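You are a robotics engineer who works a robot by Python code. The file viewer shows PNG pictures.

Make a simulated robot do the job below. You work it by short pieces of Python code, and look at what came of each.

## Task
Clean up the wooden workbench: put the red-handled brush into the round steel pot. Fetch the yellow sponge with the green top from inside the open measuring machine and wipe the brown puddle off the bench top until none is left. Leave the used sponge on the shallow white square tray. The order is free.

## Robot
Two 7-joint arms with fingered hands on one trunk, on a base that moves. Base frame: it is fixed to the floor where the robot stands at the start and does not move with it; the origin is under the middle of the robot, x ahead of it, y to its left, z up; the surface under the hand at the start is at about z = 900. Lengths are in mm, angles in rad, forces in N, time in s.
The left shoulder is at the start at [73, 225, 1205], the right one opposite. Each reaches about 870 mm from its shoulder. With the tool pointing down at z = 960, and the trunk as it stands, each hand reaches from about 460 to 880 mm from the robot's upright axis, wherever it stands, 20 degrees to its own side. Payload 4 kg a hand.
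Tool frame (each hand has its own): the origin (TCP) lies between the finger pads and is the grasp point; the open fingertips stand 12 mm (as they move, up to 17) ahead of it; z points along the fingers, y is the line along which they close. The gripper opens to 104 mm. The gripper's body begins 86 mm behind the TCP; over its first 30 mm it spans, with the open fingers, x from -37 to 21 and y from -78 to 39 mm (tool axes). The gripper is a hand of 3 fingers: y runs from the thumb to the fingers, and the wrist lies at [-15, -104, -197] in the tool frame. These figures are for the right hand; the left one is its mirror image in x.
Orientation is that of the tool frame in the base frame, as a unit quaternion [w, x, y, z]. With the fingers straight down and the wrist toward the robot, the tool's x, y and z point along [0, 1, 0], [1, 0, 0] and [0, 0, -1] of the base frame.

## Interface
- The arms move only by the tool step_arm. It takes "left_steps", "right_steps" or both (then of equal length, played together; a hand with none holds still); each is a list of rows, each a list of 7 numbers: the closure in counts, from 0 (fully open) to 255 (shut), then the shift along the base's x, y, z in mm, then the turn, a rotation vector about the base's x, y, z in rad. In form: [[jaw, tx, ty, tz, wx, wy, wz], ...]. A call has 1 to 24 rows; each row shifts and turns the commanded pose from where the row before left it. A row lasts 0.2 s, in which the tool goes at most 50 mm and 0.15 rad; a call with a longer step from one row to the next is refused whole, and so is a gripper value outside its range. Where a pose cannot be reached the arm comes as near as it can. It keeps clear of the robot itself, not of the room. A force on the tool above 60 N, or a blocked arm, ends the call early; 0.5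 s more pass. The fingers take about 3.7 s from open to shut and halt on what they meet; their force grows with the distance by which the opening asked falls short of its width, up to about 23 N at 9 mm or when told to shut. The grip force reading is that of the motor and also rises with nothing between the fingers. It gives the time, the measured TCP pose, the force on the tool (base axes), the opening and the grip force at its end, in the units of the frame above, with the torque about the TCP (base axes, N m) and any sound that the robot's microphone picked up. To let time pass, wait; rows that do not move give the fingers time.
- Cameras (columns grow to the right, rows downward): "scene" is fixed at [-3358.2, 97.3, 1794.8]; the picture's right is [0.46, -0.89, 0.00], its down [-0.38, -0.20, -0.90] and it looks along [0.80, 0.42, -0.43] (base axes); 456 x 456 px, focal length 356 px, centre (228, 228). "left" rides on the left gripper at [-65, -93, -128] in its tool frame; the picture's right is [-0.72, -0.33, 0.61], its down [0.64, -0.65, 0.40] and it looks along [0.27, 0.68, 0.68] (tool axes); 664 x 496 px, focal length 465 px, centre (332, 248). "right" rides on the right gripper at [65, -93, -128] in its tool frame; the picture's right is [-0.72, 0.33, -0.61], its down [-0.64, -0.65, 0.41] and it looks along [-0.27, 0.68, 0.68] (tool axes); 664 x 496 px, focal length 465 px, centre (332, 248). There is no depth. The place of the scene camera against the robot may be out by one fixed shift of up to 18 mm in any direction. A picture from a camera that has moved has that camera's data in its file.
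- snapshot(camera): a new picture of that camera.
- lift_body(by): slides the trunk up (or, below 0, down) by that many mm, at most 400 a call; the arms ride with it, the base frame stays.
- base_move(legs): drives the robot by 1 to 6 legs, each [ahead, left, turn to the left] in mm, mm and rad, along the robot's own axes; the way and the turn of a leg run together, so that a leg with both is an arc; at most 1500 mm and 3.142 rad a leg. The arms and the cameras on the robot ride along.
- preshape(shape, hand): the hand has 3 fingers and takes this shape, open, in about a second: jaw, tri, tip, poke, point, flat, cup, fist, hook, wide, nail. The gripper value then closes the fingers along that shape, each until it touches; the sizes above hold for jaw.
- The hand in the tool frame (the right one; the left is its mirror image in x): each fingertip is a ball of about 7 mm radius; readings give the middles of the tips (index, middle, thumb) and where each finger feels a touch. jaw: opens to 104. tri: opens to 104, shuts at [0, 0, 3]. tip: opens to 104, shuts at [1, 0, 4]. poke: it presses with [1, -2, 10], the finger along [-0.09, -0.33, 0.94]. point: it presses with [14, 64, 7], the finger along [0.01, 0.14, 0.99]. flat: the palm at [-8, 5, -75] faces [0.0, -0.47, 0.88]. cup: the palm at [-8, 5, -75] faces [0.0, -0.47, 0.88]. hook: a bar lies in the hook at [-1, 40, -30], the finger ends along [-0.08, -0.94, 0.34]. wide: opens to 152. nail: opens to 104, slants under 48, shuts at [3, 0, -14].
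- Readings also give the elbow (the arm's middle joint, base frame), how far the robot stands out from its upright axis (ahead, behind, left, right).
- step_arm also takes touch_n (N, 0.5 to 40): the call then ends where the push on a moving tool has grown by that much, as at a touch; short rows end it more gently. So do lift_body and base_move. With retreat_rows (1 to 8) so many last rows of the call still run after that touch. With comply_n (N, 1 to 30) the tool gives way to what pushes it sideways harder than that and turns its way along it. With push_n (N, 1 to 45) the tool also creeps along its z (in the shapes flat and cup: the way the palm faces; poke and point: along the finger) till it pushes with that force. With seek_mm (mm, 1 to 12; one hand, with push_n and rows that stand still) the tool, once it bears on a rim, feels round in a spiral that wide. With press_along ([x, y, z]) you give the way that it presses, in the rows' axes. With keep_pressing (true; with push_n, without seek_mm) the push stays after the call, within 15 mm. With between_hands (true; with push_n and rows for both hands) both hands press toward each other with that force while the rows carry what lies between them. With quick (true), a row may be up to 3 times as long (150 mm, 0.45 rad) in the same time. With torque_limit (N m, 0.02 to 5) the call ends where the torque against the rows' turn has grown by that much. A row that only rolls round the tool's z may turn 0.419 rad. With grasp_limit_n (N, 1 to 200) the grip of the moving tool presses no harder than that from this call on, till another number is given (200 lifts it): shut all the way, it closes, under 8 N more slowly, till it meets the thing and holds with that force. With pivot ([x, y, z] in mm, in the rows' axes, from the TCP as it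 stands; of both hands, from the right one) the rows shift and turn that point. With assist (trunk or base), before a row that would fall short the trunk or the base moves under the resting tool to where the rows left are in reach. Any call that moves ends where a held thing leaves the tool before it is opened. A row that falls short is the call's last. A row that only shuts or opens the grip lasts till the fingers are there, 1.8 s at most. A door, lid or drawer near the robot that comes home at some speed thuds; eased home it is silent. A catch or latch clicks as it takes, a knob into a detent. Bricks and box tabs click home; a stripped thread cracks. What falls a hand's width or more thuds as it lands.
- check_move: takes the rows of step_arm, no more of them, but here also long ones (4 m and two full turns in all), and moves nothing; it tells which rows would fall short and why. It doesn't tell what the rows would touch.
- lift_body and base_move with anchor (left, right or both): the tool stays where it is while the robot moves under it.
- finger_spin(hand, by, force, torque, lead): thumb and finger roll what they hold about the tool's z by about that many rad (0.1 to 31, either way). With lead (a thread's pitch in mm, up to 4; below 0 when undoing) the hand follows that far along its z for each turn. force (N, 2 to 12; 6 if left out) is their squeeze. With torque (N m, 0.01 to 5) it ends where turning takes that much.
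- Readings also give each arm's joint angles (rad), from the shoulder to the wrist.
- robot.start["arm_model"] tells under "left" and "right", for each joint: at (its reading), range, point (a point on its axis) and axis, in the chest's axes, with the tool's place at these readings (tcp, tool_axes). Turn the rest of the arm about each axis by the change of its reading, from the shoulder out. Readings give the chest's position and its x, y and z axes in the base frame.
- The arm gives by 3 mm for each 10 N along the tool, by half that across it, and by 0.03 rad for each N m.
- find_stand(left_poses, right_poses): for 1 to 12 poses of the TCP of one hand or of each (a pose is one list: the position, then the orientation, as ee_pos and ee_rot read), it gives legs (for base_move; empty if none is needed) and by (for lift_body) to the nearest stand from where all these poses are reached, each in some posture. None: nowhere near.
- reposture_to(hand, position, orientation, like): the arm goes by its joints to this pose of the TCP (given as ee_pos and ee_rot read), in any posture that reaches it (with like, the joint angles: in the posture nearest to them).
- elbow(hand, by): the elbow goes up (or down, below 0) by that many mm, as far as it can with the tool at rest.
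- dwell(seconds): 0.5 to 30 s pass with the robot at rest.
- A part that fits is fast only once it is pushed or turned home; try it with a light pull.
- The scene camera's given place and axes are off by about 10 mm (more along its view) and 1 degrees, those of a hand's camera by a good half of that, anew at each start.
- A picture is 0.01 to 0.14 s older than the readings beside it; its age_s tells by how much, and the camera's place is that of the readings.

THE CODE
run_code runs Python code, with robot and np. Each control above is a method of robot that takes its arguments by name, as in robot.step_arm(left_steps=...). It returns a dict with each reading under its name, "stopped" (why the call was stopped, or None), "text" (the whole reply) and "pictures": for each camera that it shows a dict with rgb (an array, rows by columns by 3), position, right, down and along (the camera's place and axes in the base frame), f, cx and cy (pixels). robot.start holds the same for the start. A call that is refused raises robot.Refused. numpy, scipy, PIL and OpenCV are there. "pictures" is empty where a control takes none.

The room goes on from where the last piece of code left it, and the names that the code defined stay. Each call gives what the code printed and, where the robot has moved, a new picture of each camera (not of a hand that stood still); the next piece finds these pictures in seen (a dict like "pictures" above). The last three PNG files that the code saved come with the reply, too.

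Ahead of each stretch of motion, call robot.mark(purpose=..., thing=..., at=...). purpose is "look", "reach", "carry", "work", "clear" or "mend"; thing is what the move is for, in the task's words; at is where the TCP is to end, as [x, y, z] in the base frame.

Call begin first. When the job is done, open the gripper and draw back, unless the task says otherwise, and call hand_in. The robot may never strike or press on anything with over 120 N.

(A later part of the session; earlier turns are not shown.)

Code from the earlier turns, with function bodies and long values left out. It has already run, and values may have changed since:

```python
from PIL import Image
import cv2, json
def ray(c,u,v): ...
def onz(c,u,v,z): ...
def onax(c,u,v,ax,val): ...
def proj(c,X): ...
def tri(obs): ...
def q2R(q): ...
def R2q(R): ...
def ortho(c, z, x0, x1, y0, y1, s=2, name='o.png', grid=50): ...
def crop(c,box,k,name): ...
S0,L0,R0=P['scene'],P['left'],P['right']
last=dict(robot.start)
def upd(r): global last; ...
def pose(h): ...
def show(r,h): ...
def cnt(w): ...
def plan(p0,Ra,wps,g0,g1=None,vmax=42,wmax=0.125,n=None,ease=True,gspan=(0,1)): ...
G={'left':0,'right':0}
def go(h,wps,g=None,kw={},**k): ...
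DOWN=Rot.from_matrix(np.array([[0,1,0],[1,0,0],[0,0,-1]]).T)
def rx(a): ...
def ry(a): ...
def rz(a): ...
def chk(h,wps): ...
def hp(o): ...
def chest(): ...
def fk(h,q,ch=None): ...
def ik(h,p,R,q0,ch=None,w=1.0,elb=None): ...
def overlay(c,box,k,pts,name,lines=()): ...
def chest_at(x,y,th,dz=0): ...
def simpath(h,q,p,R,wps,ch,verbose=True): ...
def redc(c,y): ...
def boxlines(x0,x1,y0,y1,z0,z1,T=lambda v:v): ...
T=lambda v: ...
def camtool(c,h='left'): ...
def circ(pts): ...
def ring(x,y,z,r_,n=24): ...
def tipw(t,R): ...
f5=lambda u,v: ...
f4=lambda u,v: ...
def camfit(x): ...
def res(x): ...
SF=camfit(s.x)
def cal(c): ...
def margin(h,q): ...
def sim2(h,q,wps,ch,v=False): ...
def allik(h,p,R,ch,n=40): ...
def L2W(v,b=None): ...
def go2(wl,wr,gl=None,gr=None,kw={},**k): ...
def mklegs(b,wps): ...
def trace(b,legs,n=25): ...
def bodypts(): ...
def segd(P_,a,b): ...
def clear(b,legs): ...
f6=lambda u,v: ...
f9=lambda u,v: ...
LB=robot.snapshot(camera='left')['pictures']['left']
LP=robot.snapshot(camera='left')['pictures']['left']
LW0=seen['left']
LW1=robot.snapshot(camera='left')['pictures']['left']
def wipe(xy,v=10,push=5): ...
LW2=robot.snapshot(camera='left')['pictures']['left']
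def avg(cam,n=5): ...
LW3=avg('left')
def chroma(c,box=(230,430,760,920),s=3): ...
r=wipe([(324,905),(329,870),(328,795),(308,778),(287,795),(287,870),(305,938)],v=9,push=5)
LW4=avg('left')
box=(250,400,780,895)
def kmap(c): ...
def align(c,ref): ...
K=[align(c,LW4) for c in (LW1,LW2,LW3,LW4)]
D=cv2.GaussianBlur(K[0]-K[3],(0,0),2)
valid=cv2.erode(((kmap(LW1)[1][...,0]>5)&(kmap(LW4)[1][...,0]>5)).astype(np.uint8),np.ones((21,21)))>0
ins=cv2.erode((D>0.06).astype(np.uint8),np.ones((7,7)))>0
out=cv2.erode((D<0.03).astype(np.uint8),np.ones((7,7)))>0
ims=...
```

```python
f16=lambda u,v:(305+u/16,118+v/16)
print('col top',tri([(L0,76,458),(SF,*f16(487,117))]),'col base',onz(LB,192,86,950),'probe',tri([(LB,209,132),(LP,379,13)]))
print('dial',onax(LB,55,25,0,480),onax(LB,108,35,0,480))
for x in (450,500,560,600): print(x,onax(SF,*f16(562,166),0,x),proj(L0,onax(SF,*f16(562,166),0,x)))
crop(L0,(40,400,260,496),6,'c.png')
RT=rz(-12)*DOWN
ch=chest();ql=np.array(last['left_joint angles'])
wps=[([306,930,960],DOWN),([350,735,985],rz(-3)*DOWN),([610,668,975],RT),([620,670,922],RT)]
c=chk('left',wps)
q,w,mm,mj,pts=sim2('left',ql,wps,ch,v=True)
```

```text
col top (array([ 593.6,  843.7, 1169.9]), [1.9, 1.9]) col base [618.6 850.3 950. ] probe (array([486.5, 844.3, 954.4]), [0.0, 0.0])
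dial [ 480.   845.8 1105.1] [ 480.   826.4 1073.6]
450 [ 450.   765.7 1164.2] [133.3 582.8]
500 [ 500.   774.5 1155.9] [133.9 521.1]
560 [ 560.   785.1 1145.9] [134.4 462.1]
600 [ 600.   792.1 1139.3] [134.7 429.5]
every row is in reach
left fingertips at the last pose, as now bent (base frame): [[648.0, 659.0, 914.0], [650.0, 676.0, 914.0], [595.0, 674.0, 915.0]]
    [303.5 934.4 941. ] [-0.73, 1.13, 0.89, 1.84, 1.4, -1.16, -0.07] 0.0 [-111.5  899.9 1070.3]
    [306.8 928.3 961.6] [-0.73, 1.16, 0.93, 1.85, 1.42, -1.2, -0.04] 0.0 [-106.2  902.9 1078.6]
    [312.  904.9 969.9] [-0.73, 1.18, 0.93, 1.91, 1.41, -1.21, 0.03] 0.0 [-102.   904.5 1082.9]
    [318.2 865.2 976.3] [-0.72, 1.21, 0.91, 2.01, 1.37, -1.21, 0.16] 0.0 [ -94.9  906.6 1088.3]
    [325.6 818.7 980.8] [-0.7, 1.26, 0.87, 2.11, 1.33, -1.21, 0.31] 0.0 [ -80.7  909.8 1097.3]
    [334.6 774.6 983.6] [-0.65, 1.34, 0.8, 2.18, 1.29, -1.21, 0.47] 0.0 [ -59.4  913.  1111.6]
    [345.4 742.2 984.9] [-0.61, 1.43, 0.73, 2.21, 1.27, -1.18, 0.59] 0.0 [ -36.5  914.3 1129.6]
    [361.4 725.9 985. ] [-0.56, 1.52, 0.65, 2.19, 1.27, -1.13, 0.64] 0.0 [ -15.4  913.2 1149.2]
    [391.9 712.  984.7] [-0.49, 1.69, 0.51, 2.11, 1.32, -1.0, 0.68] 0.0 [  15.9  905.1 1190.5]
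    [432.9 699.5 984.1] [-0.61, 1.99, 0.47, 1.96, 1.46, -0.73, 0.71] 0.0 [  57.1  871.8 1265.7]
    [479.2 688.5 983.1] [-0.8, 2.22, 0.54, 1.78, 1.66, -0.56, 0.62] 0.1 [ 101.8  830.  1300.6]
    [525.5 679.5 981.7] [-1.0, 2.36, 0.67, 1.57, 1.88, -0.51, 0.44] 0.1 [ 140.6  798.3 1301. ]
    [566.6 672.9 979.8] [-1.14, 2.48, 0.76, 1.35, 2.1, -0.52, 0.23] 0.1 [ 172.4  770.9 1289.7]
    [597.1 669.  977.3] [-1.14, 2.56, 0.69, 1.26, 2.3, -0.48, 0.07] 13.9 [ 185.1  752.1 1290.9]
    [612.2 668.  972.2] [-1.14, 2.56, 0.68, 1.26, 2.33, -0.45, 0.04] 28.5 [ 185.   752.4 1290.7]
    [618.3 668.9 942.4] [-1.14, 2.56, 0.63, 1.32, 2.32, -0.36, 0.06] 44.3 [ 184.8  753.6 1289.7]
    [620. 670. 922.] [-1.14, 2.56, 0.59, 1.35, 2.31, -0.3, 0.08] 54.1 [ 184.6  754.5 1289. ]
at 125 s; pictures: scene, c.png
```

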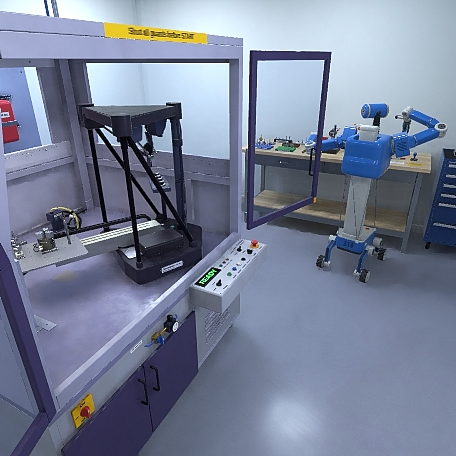

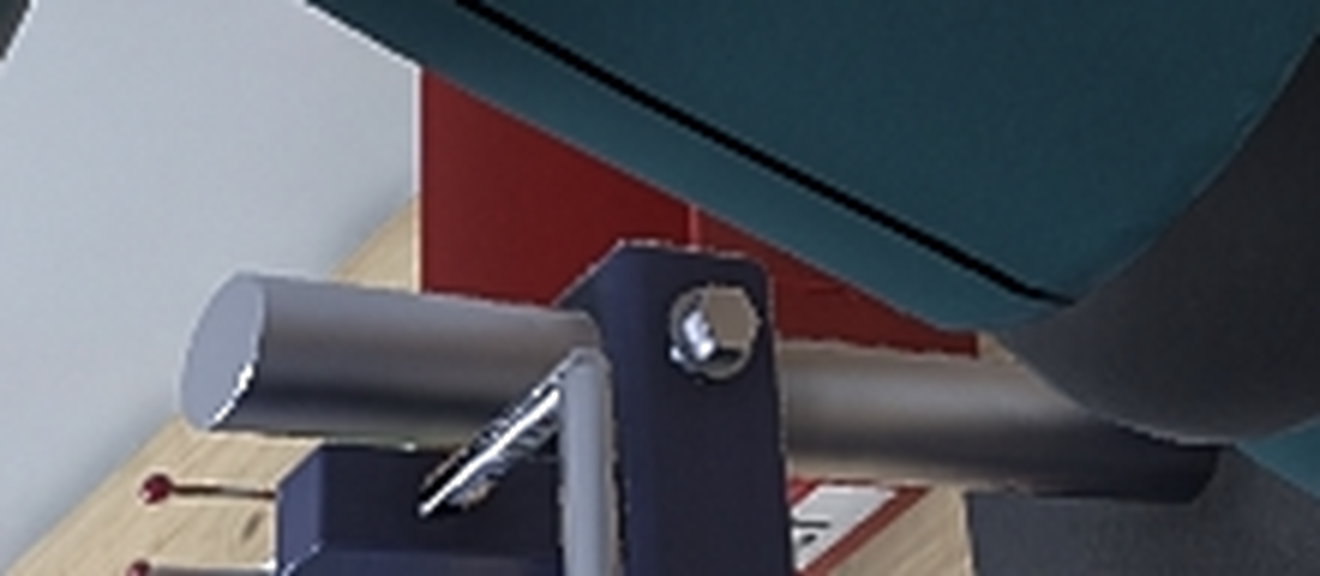

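```python
RT=rx(5)*rz(-12.5)*DOWN
qa,*_=sim2('left',ql,[([318,938,985],DOWN)],ch)
for st in ((-110,190,-0.2),(-90,220,-0.25),(-100,260,-0.2)):
    c2=chest_at(*st,-60)
    q,w,mm,mj,pts=sim2('left',qa,[([450,680,985],rx(3)*rz(-4)*DOWN),([610,668,975],RT),([620,670,922],RT)],c2); print(st,fk('left',qa,c2)[0],np.round(q,2).tolist(),w,mm,mj,pts[3],pts[5])
robot.mark(purpose="carry",thing="used sponge",at=[620,670,924])
r=go('left',[([306,938,940],DOWN),([316,938,985],DOWN)],vmax=18); show(r,'left')
LW5=avg('left')
Image.fromarray(np.hstack(chroma(LW5,(220,440,760,1000),3))).save('o1.png')
```

```text
(-110, 190, -0.2) [362.5 741.1 986.9] [0.6, 1.22, -0.22, 1.03, 1.27, -1.12, -0.33] 0.1 0.47 0.37 [ 206.2  642.8 1079.7] [ 521.3  690.  1121.7]
(-90, 220, -0.25) [409.4 746.8 986.9] [0.36, 1.33, -0.14, 1.26, 1.31, -1.07, -0.16] 0.1 0.45 0.41 [ 201.9  690.4 1086.3] [ 521.3  690.  1121.7]
(-100, 260, -0.2) [372.5 811.1 986.9] [0.54, 1.25, -0.29, 1.3, 1.21, -1.1, -0.05] 0.1 0.45 0.47 [ 204.3  721.  1078.7] [ 521.3  690.  1121.7]
t 127.1 stopped None
   ee_pos [316.1, 939.9, 982.9]
   ee_rot [0.0, 0.707, 0.707, 0.0]
   wrist_force [0.8, -0.3, -0.2]
   wrist_torque [0.03, 0.02, -0.01]
   gripper_width 39.1
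   finger_force 2.6
   fingertips [[-5.3, 30.0, 4.4], [10.8, 28.9, 3.7], [-0.8, -26.2, 4.3]]
   joint angles [-0.71, 1.203, 0.97, 1.806, 1.445, -1.241, -0.051]
   elbow [-94.6, 910.3, 1085.1]
   robot x, y, heading [-150.7, 391.6, -0.201]
   stands out [567.0, 334.0, 678.0, 504.0]
   chest position [-148.3, 389.9, 1141.5]
at 127 s; pictures: scene, left, o1.png
```

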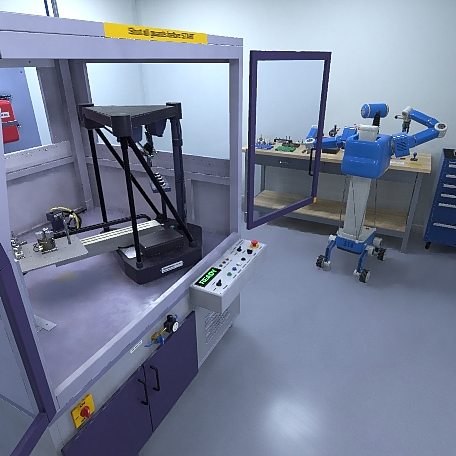

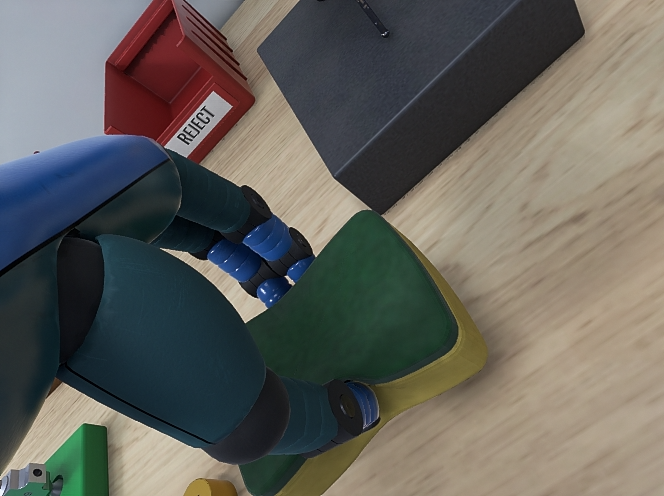

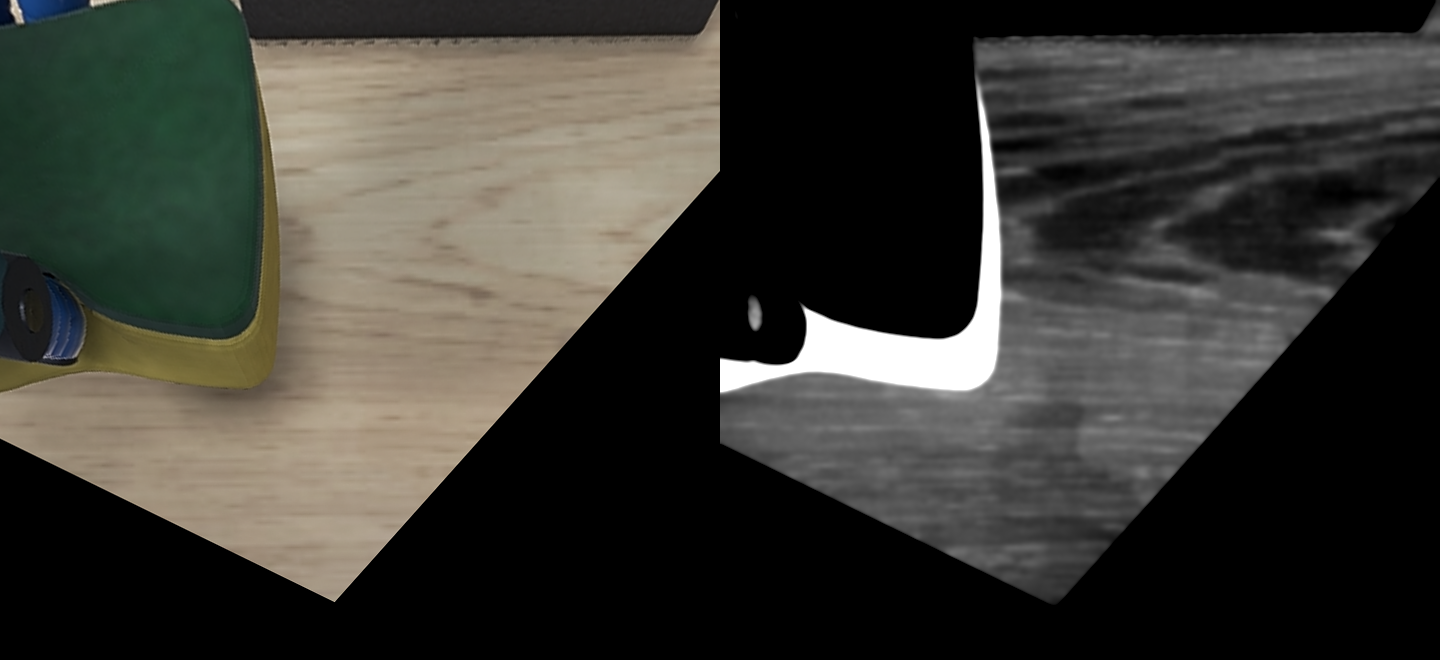

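```python
b=last['robot x, y, heading']
r=upd(robot.base_move(legs=mklegs(b,[(-110,185,-0.2)]))); show(r,'left')
wps=[([455,678,985],rx(3)*rz(-4)*DOWN),([608,668,975],RT),([620,670,921],RT)]
c=chk('left',wps)
LT=avg('left',3)
ortho(LT,905,250,780,520,1080,2.2,'o1.png',20)
```

```text
t 129.4 stopped None
   ee_pos [358.9, 734.2, 983.3]
   ee_rot [-0.002, 0.708, 0.706, 0.002]
   wrist_force [0.4, 0.5, -0.2]
   wrist_torque [0.01, 0.02, 0.0]
   gripper_width 39.1
   finger_force 3.1
   fingertips [[-5.3, 30.0, 4.4], [10.8, 28.9, 3.7], [-0.8, -26.2, 4.3]]
   joint angles [-0.712, 1.201, 0.97, 1.81, 1.44, -1.237, -0.049]
   elbow [-52.5, 701.6, 1085.2]
   robot x, y, heading [-107.7, 186.1, -0.198]
   stands out [567.0, 347.0, 677.0, 504.0]
   chest position [-106.9, 186.5, 1141.9]
every row is in reach
left fingertips at the last pose, as now bent (base frame): [[648.0, 659.0, 915.0], [651.0, 675.0, 916.0], [595.0, 676.0, 916.0]]
at 130 s; pictures: scene, right, left, o1.png
```

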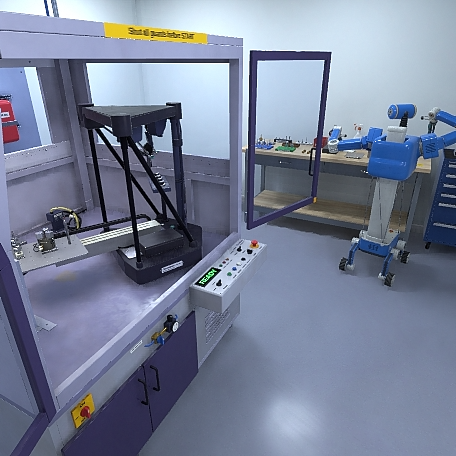

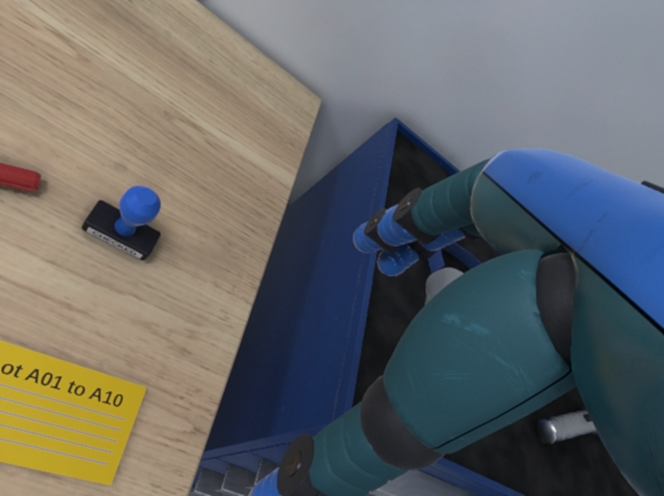

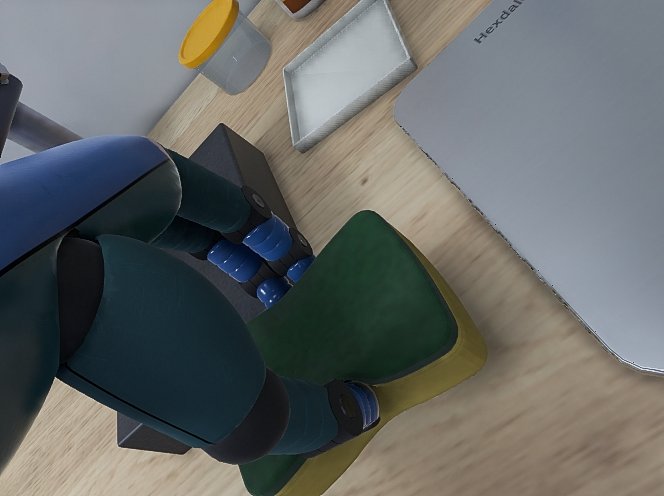

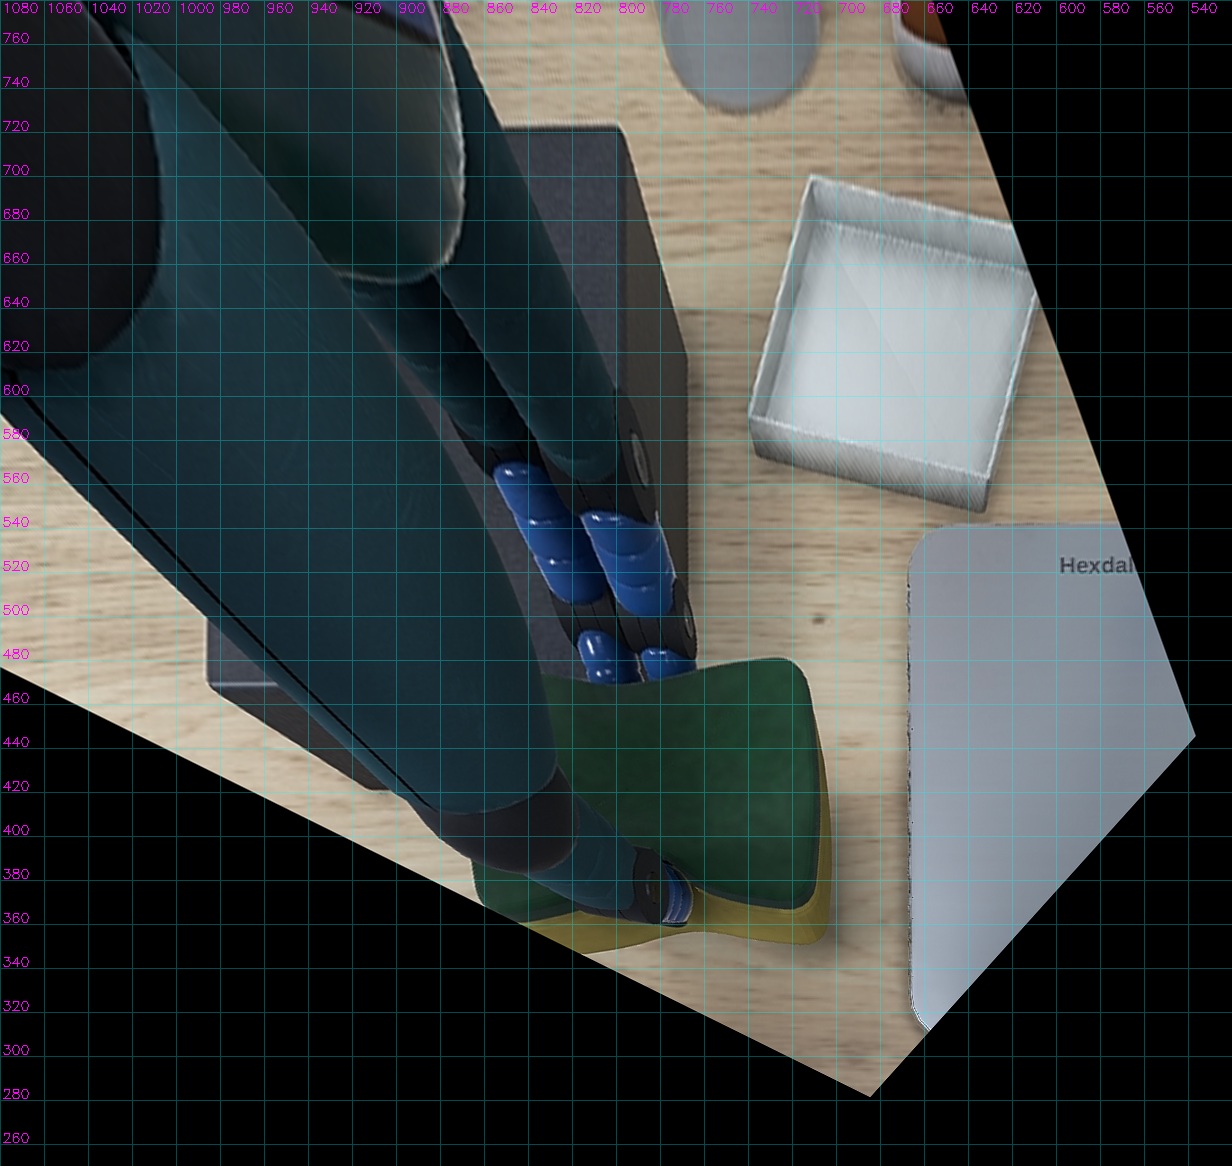

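```python
RT=rx(4.5)*rz(-14)*DOWN
robot.mark(purpose="carry",thing="used sponge",at=[619,667,926])
r=go('left',[([455,676,985],rx(3)*rz(-4)*DOWN),([600,666,975],RT),([618,666,950],RT)],vmax=22); show(r,'left')
LT2=avg('left',3)
a=ortho(LT2,911,530,720,580,790,3.5,None,10); p,R=pose('left'); b_=ortho(LT2,p[2]+7,530,720,580,790,3.5,None,10)
Image.fromarray(np.hstack([a,b_])).save('o1.png')
crop(seen['scene'] if False else robot.snapshot(camera='scene')['pictures']['scene'],(315,110,395,170),14,'c.png')
```

```text
t 133.6 stopped None
   ee_pos [619.6, 665.3, 948.8]
   ee_rot [-0.03, 0.787, 0.616, 0.026]
   wrist_force [0.0, 0.6, -0.6]
   wrist_torque [-0.01, 0.05, 0.01]
   gripper_width 39.0
   finger_force 2.8
   fingertips [[-5.3, 30.0, 4.4], [10.8, 28.9, 3.7], [-0.8, -26.2, 4.3]]
   joint angles [0.649, 1.316, -0.337, 1.047, 1.41, -1.112, -0.326]
   elbow [200.8, 646.5, 1105.5]
   robot x, y, heading [-107.6, 186.4, -0.198]
   stands out [683.0, 346.0, 668.0, 504.0]
   chest position [-106.4, 186.1, 1140.2]
at 134 s; pictures: scene, left, o1.png, c.png
```

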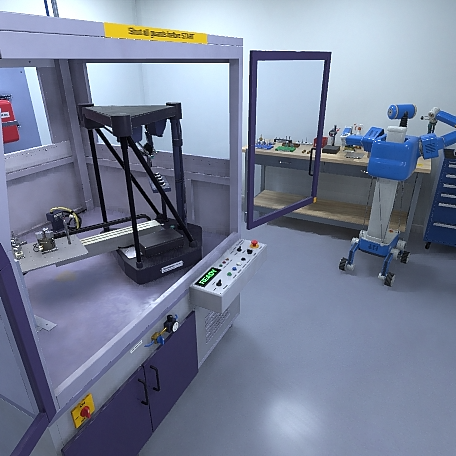

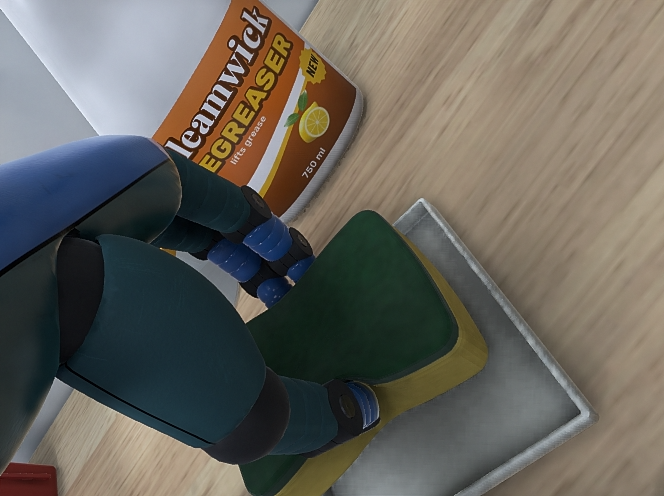

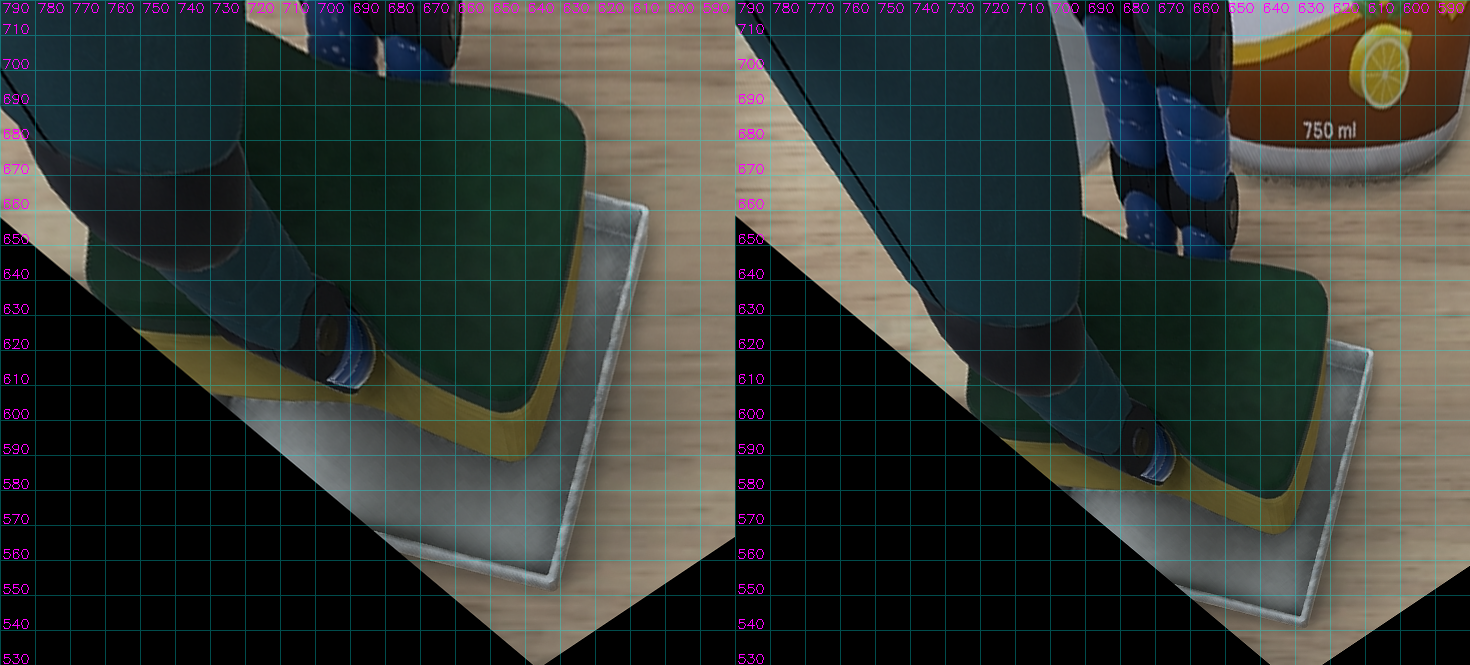

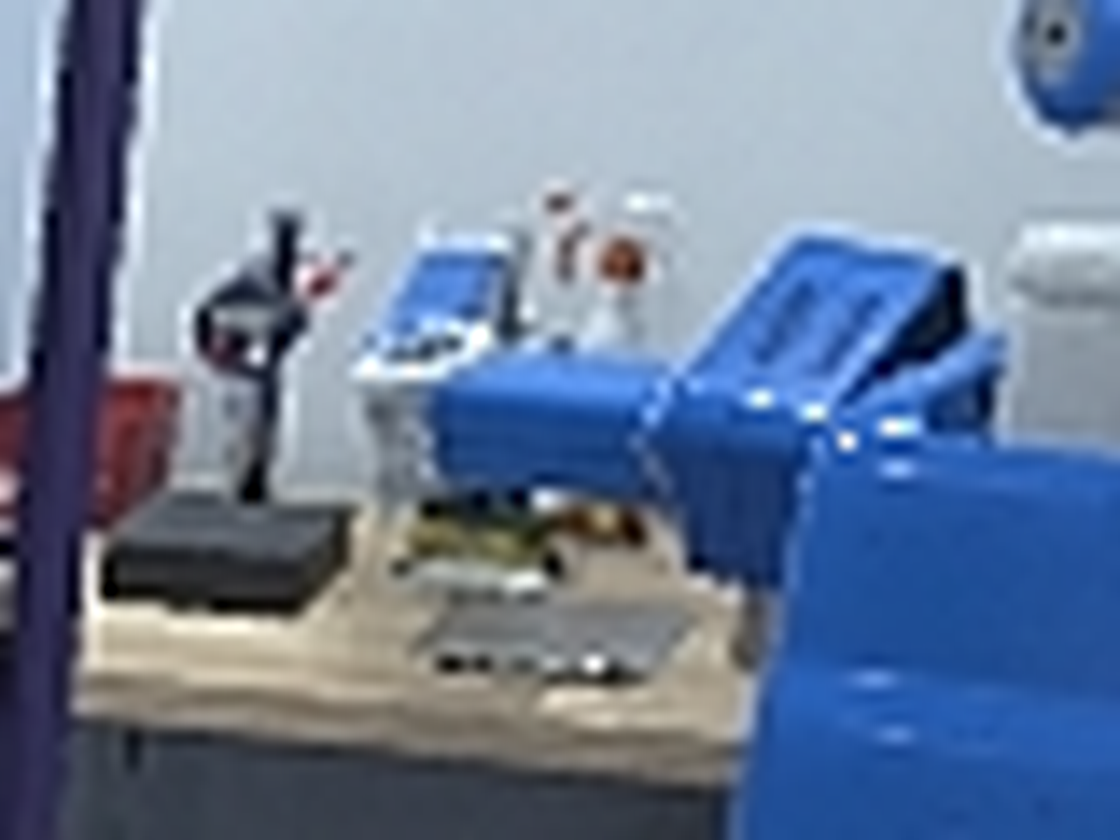

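```python
RT2=rx(1.5)*rz(-14.3)*DOWN
p,R=pose('left')
rows=plan(p,R,[([620.5,666,932],RT2)],G['left'],vmax=6,ease=False)+[[G['left'],0,0,-2,0,0,0]]*4
r=upd(robot.step_arm(left_steps=rows,touch_n=2.0)); show(r,'left')
```

```text
t 135.6 stopped stopped in row 7 (left hand): the force on the tool changed by as much as was asked; the commanded pose now lies on the row's line, as far along as the tool got
   ee_pos [620.4, 666.2, 928.6]
   ee_rot [-0.012, 0.791, 0.612, 0.008]
   wrist_force [-0.1, 0.0, 1.1]
   wrist_torque [0.0, 0.0, 0.0]
   gripper_width 38.9
   finger_force 3.4
   fingertips [[-5.3, 30.0, 4.4], [10.8, 28.9, 3.7], [-0.8, -26.2, 4.3]]
   joint angles [0.641, 1.276, -0.318, 0.977, 1.452, -1.103, -0.391]
   elbow [204.4, 643.7, 1095.4]
   robot x, y, heading [-107.7, 186.4, -0.198]
   stands out [683.0, 346.0, 680.0, 504.0]
   chest position [-106.6, 185.9, 1140.2]
at 136 s; pictures: scene, left
```

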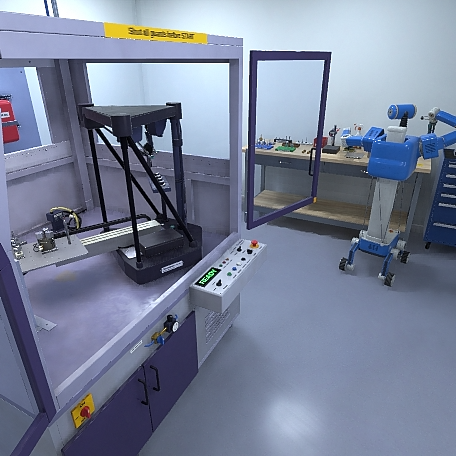

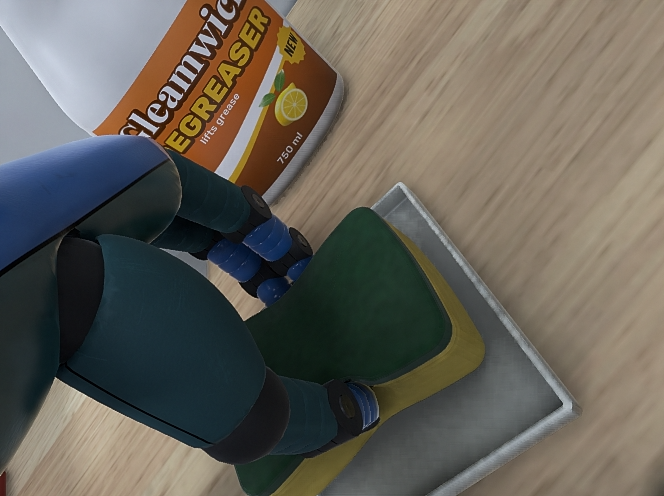

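```python
robot.mark(purpose="clear",thing="used sponge",at=[300,690,1030])
g=cnt(88)
r=upd(robot.step_arm(left_steps=[[g,0,0,0,0,0,0]])); G['left']=g; print(r['stopped'],r['left_gripper_width'],r['left_fingertips'])
r=go('left',[([619,665,965],rx(3)*rz(-14)*DOWN),([575,660,1005],rx(3)*rz(-12)*DOWN)],vmax=22); show(r,'left')
```

```text
None 88.8 [[-5.9, 50.9, 4.2], [11.1, 50.3, 4.3], [0.3, -51.4, 3.0]]
t 138.3 stopped None
   ee_pos [573.9, 659.2, 1004.9]
   ee_rot [-0.02, 0.777, 0.629, 0.015]
   wrist_force [0.1, 0.2, 0.2]
   wrist_torque [0.03, 0.0, -0.01]
   gripper_width 87.7
   finger_force 0.0
   fingertips [[-5.9, 50.9, 4.2], [11.1, 50.3, 4.3], [0.3, -51.4, 3.0]]
   joint angles [0.483, 1.484, -0.206, 1.279, 1.501, -1.164, -0.166]
   elbow [159.8, 675.6, 1138.4]
   robot x, y, heading [-107.7, 186.4, -0.2]
   stands out [649.0, 346.0, 651.0, 504.0]
   chest position [-106.5, 186.1, 1140.2]
at 138 s; pictures: scene, left
```

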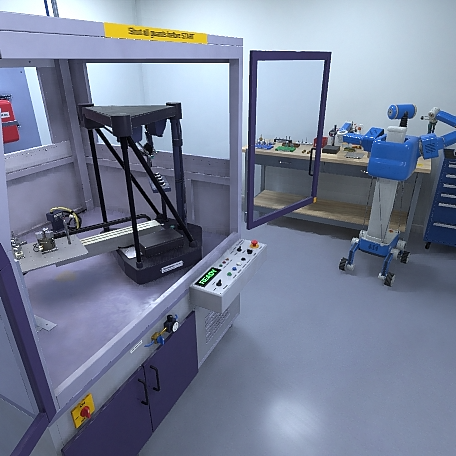

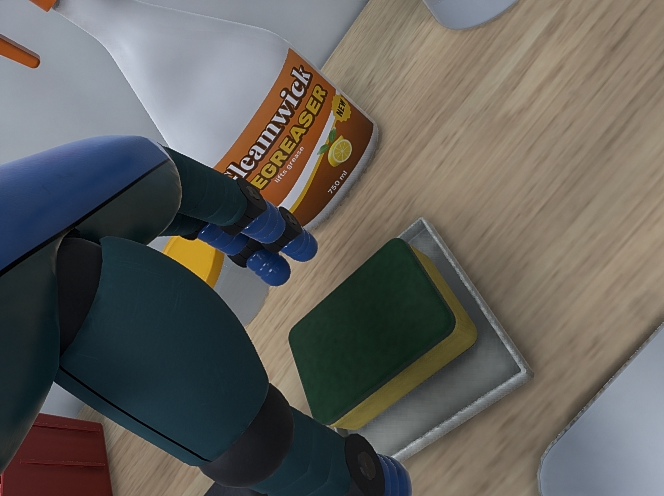

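```python
wps=[([390,685,1020],rx(2)*DOWN),([215,780,1020],rz(25)*DOWN)]
c=chk('left',wps)
q,w,mm,mj,pts=sim2('left',np.array(last['left_joint angles']),wps,chest()); print(np.round(q,2).tolist(),w,mm,pts[3])
if 'every row' in c['text']:
    robot.mark(purpose="clear",thing="wooden workbench",at=[215,780,1020])
    r=go('left',wps,0,vmax=32); show(r,'left')
    LF=avg('left')
    Image.fromarray(np.vstack(chroma(LF,(220,440,680,1060),3))).save('o1.png')
    crop(avg('scene'),(300,110,400,180),12,'c.png')
```

```text
every row is in reach
left fingertips at the last pose, as now bent (base frame): [[264.0, 797.0, 1016.0], [257.0, 813.0, 1016.0], [168.0, 759.0, 1017.0]]
[-0.76, 0.87, 1.37, 2.04, 1.23, -1.6, 0.17] 0.1 0.4 [-128.4  664.6 1024.1]
t 141.6 stopped None
   ee_pos [214.1, 779.3, 1019.3]
   ee_rot [0.001, 0.539, 0.843, 0.0]
   wrist_force [-0.3, -0.4, -0.6]
   wrist_torque [-0.03, 0.02, -0.03]
   gripper_width 101.5
   finger_force 0.1
   fingertips [[-6.3, 60.7, 2.7], [10.8, 58.6, 4.2], [0.2, -59.9, 1.0]]
   joint angles [-0.833, 0.873, 1.374, 2.051, 1.276, -1.541, 0.187]
   elbow [-143.3, 666.0, 1041.2]
   robot x, y, heading [-107.7, 186.4, -0.198]
   stands out [567.0, 347.0, 709.0, 503.0]
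   chest position [-108.4, 186.6, 1141.5]
at 142 s; pictures: scene, left, o1.png, c.png
```

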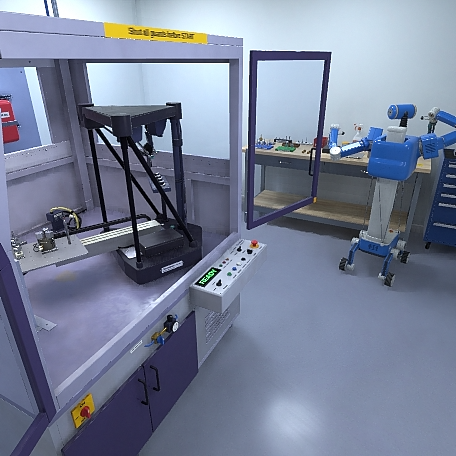

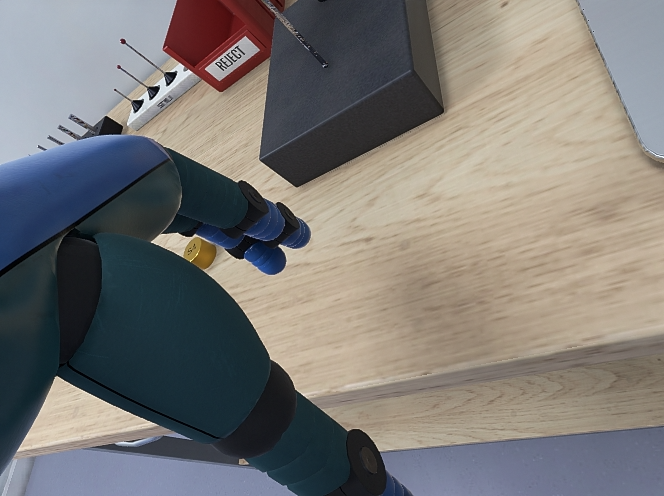

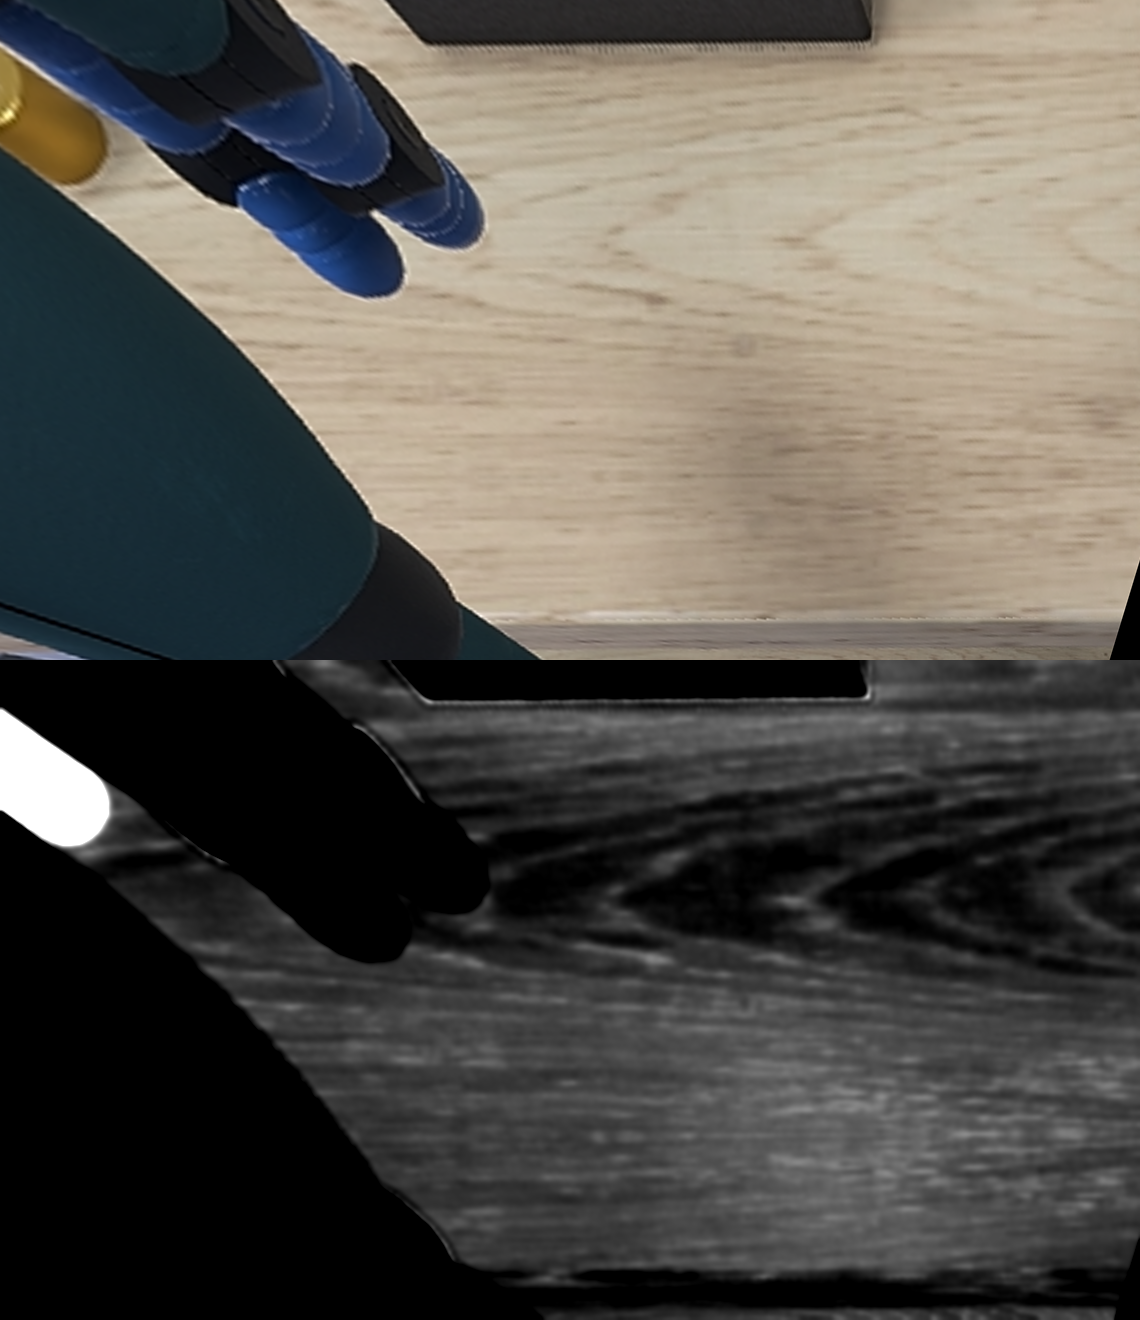

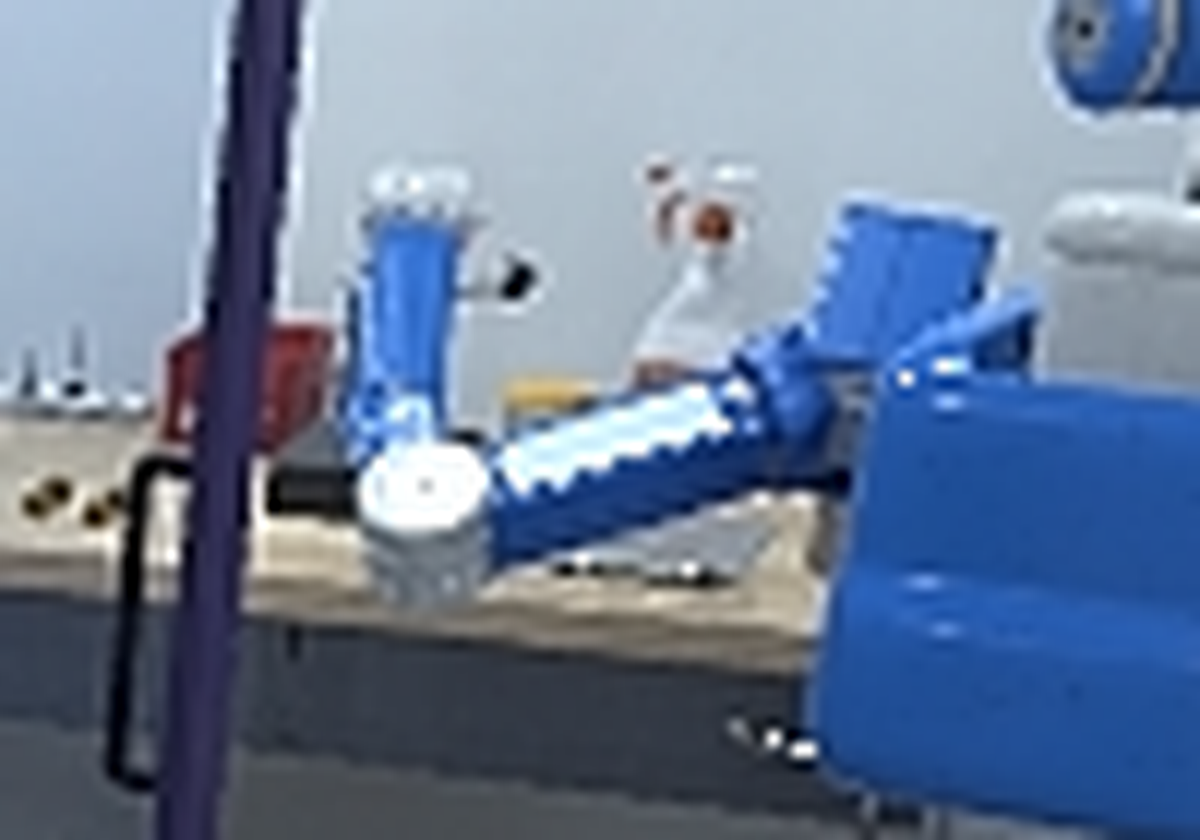

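Request:
hand_in()

```text
Handed in.
```

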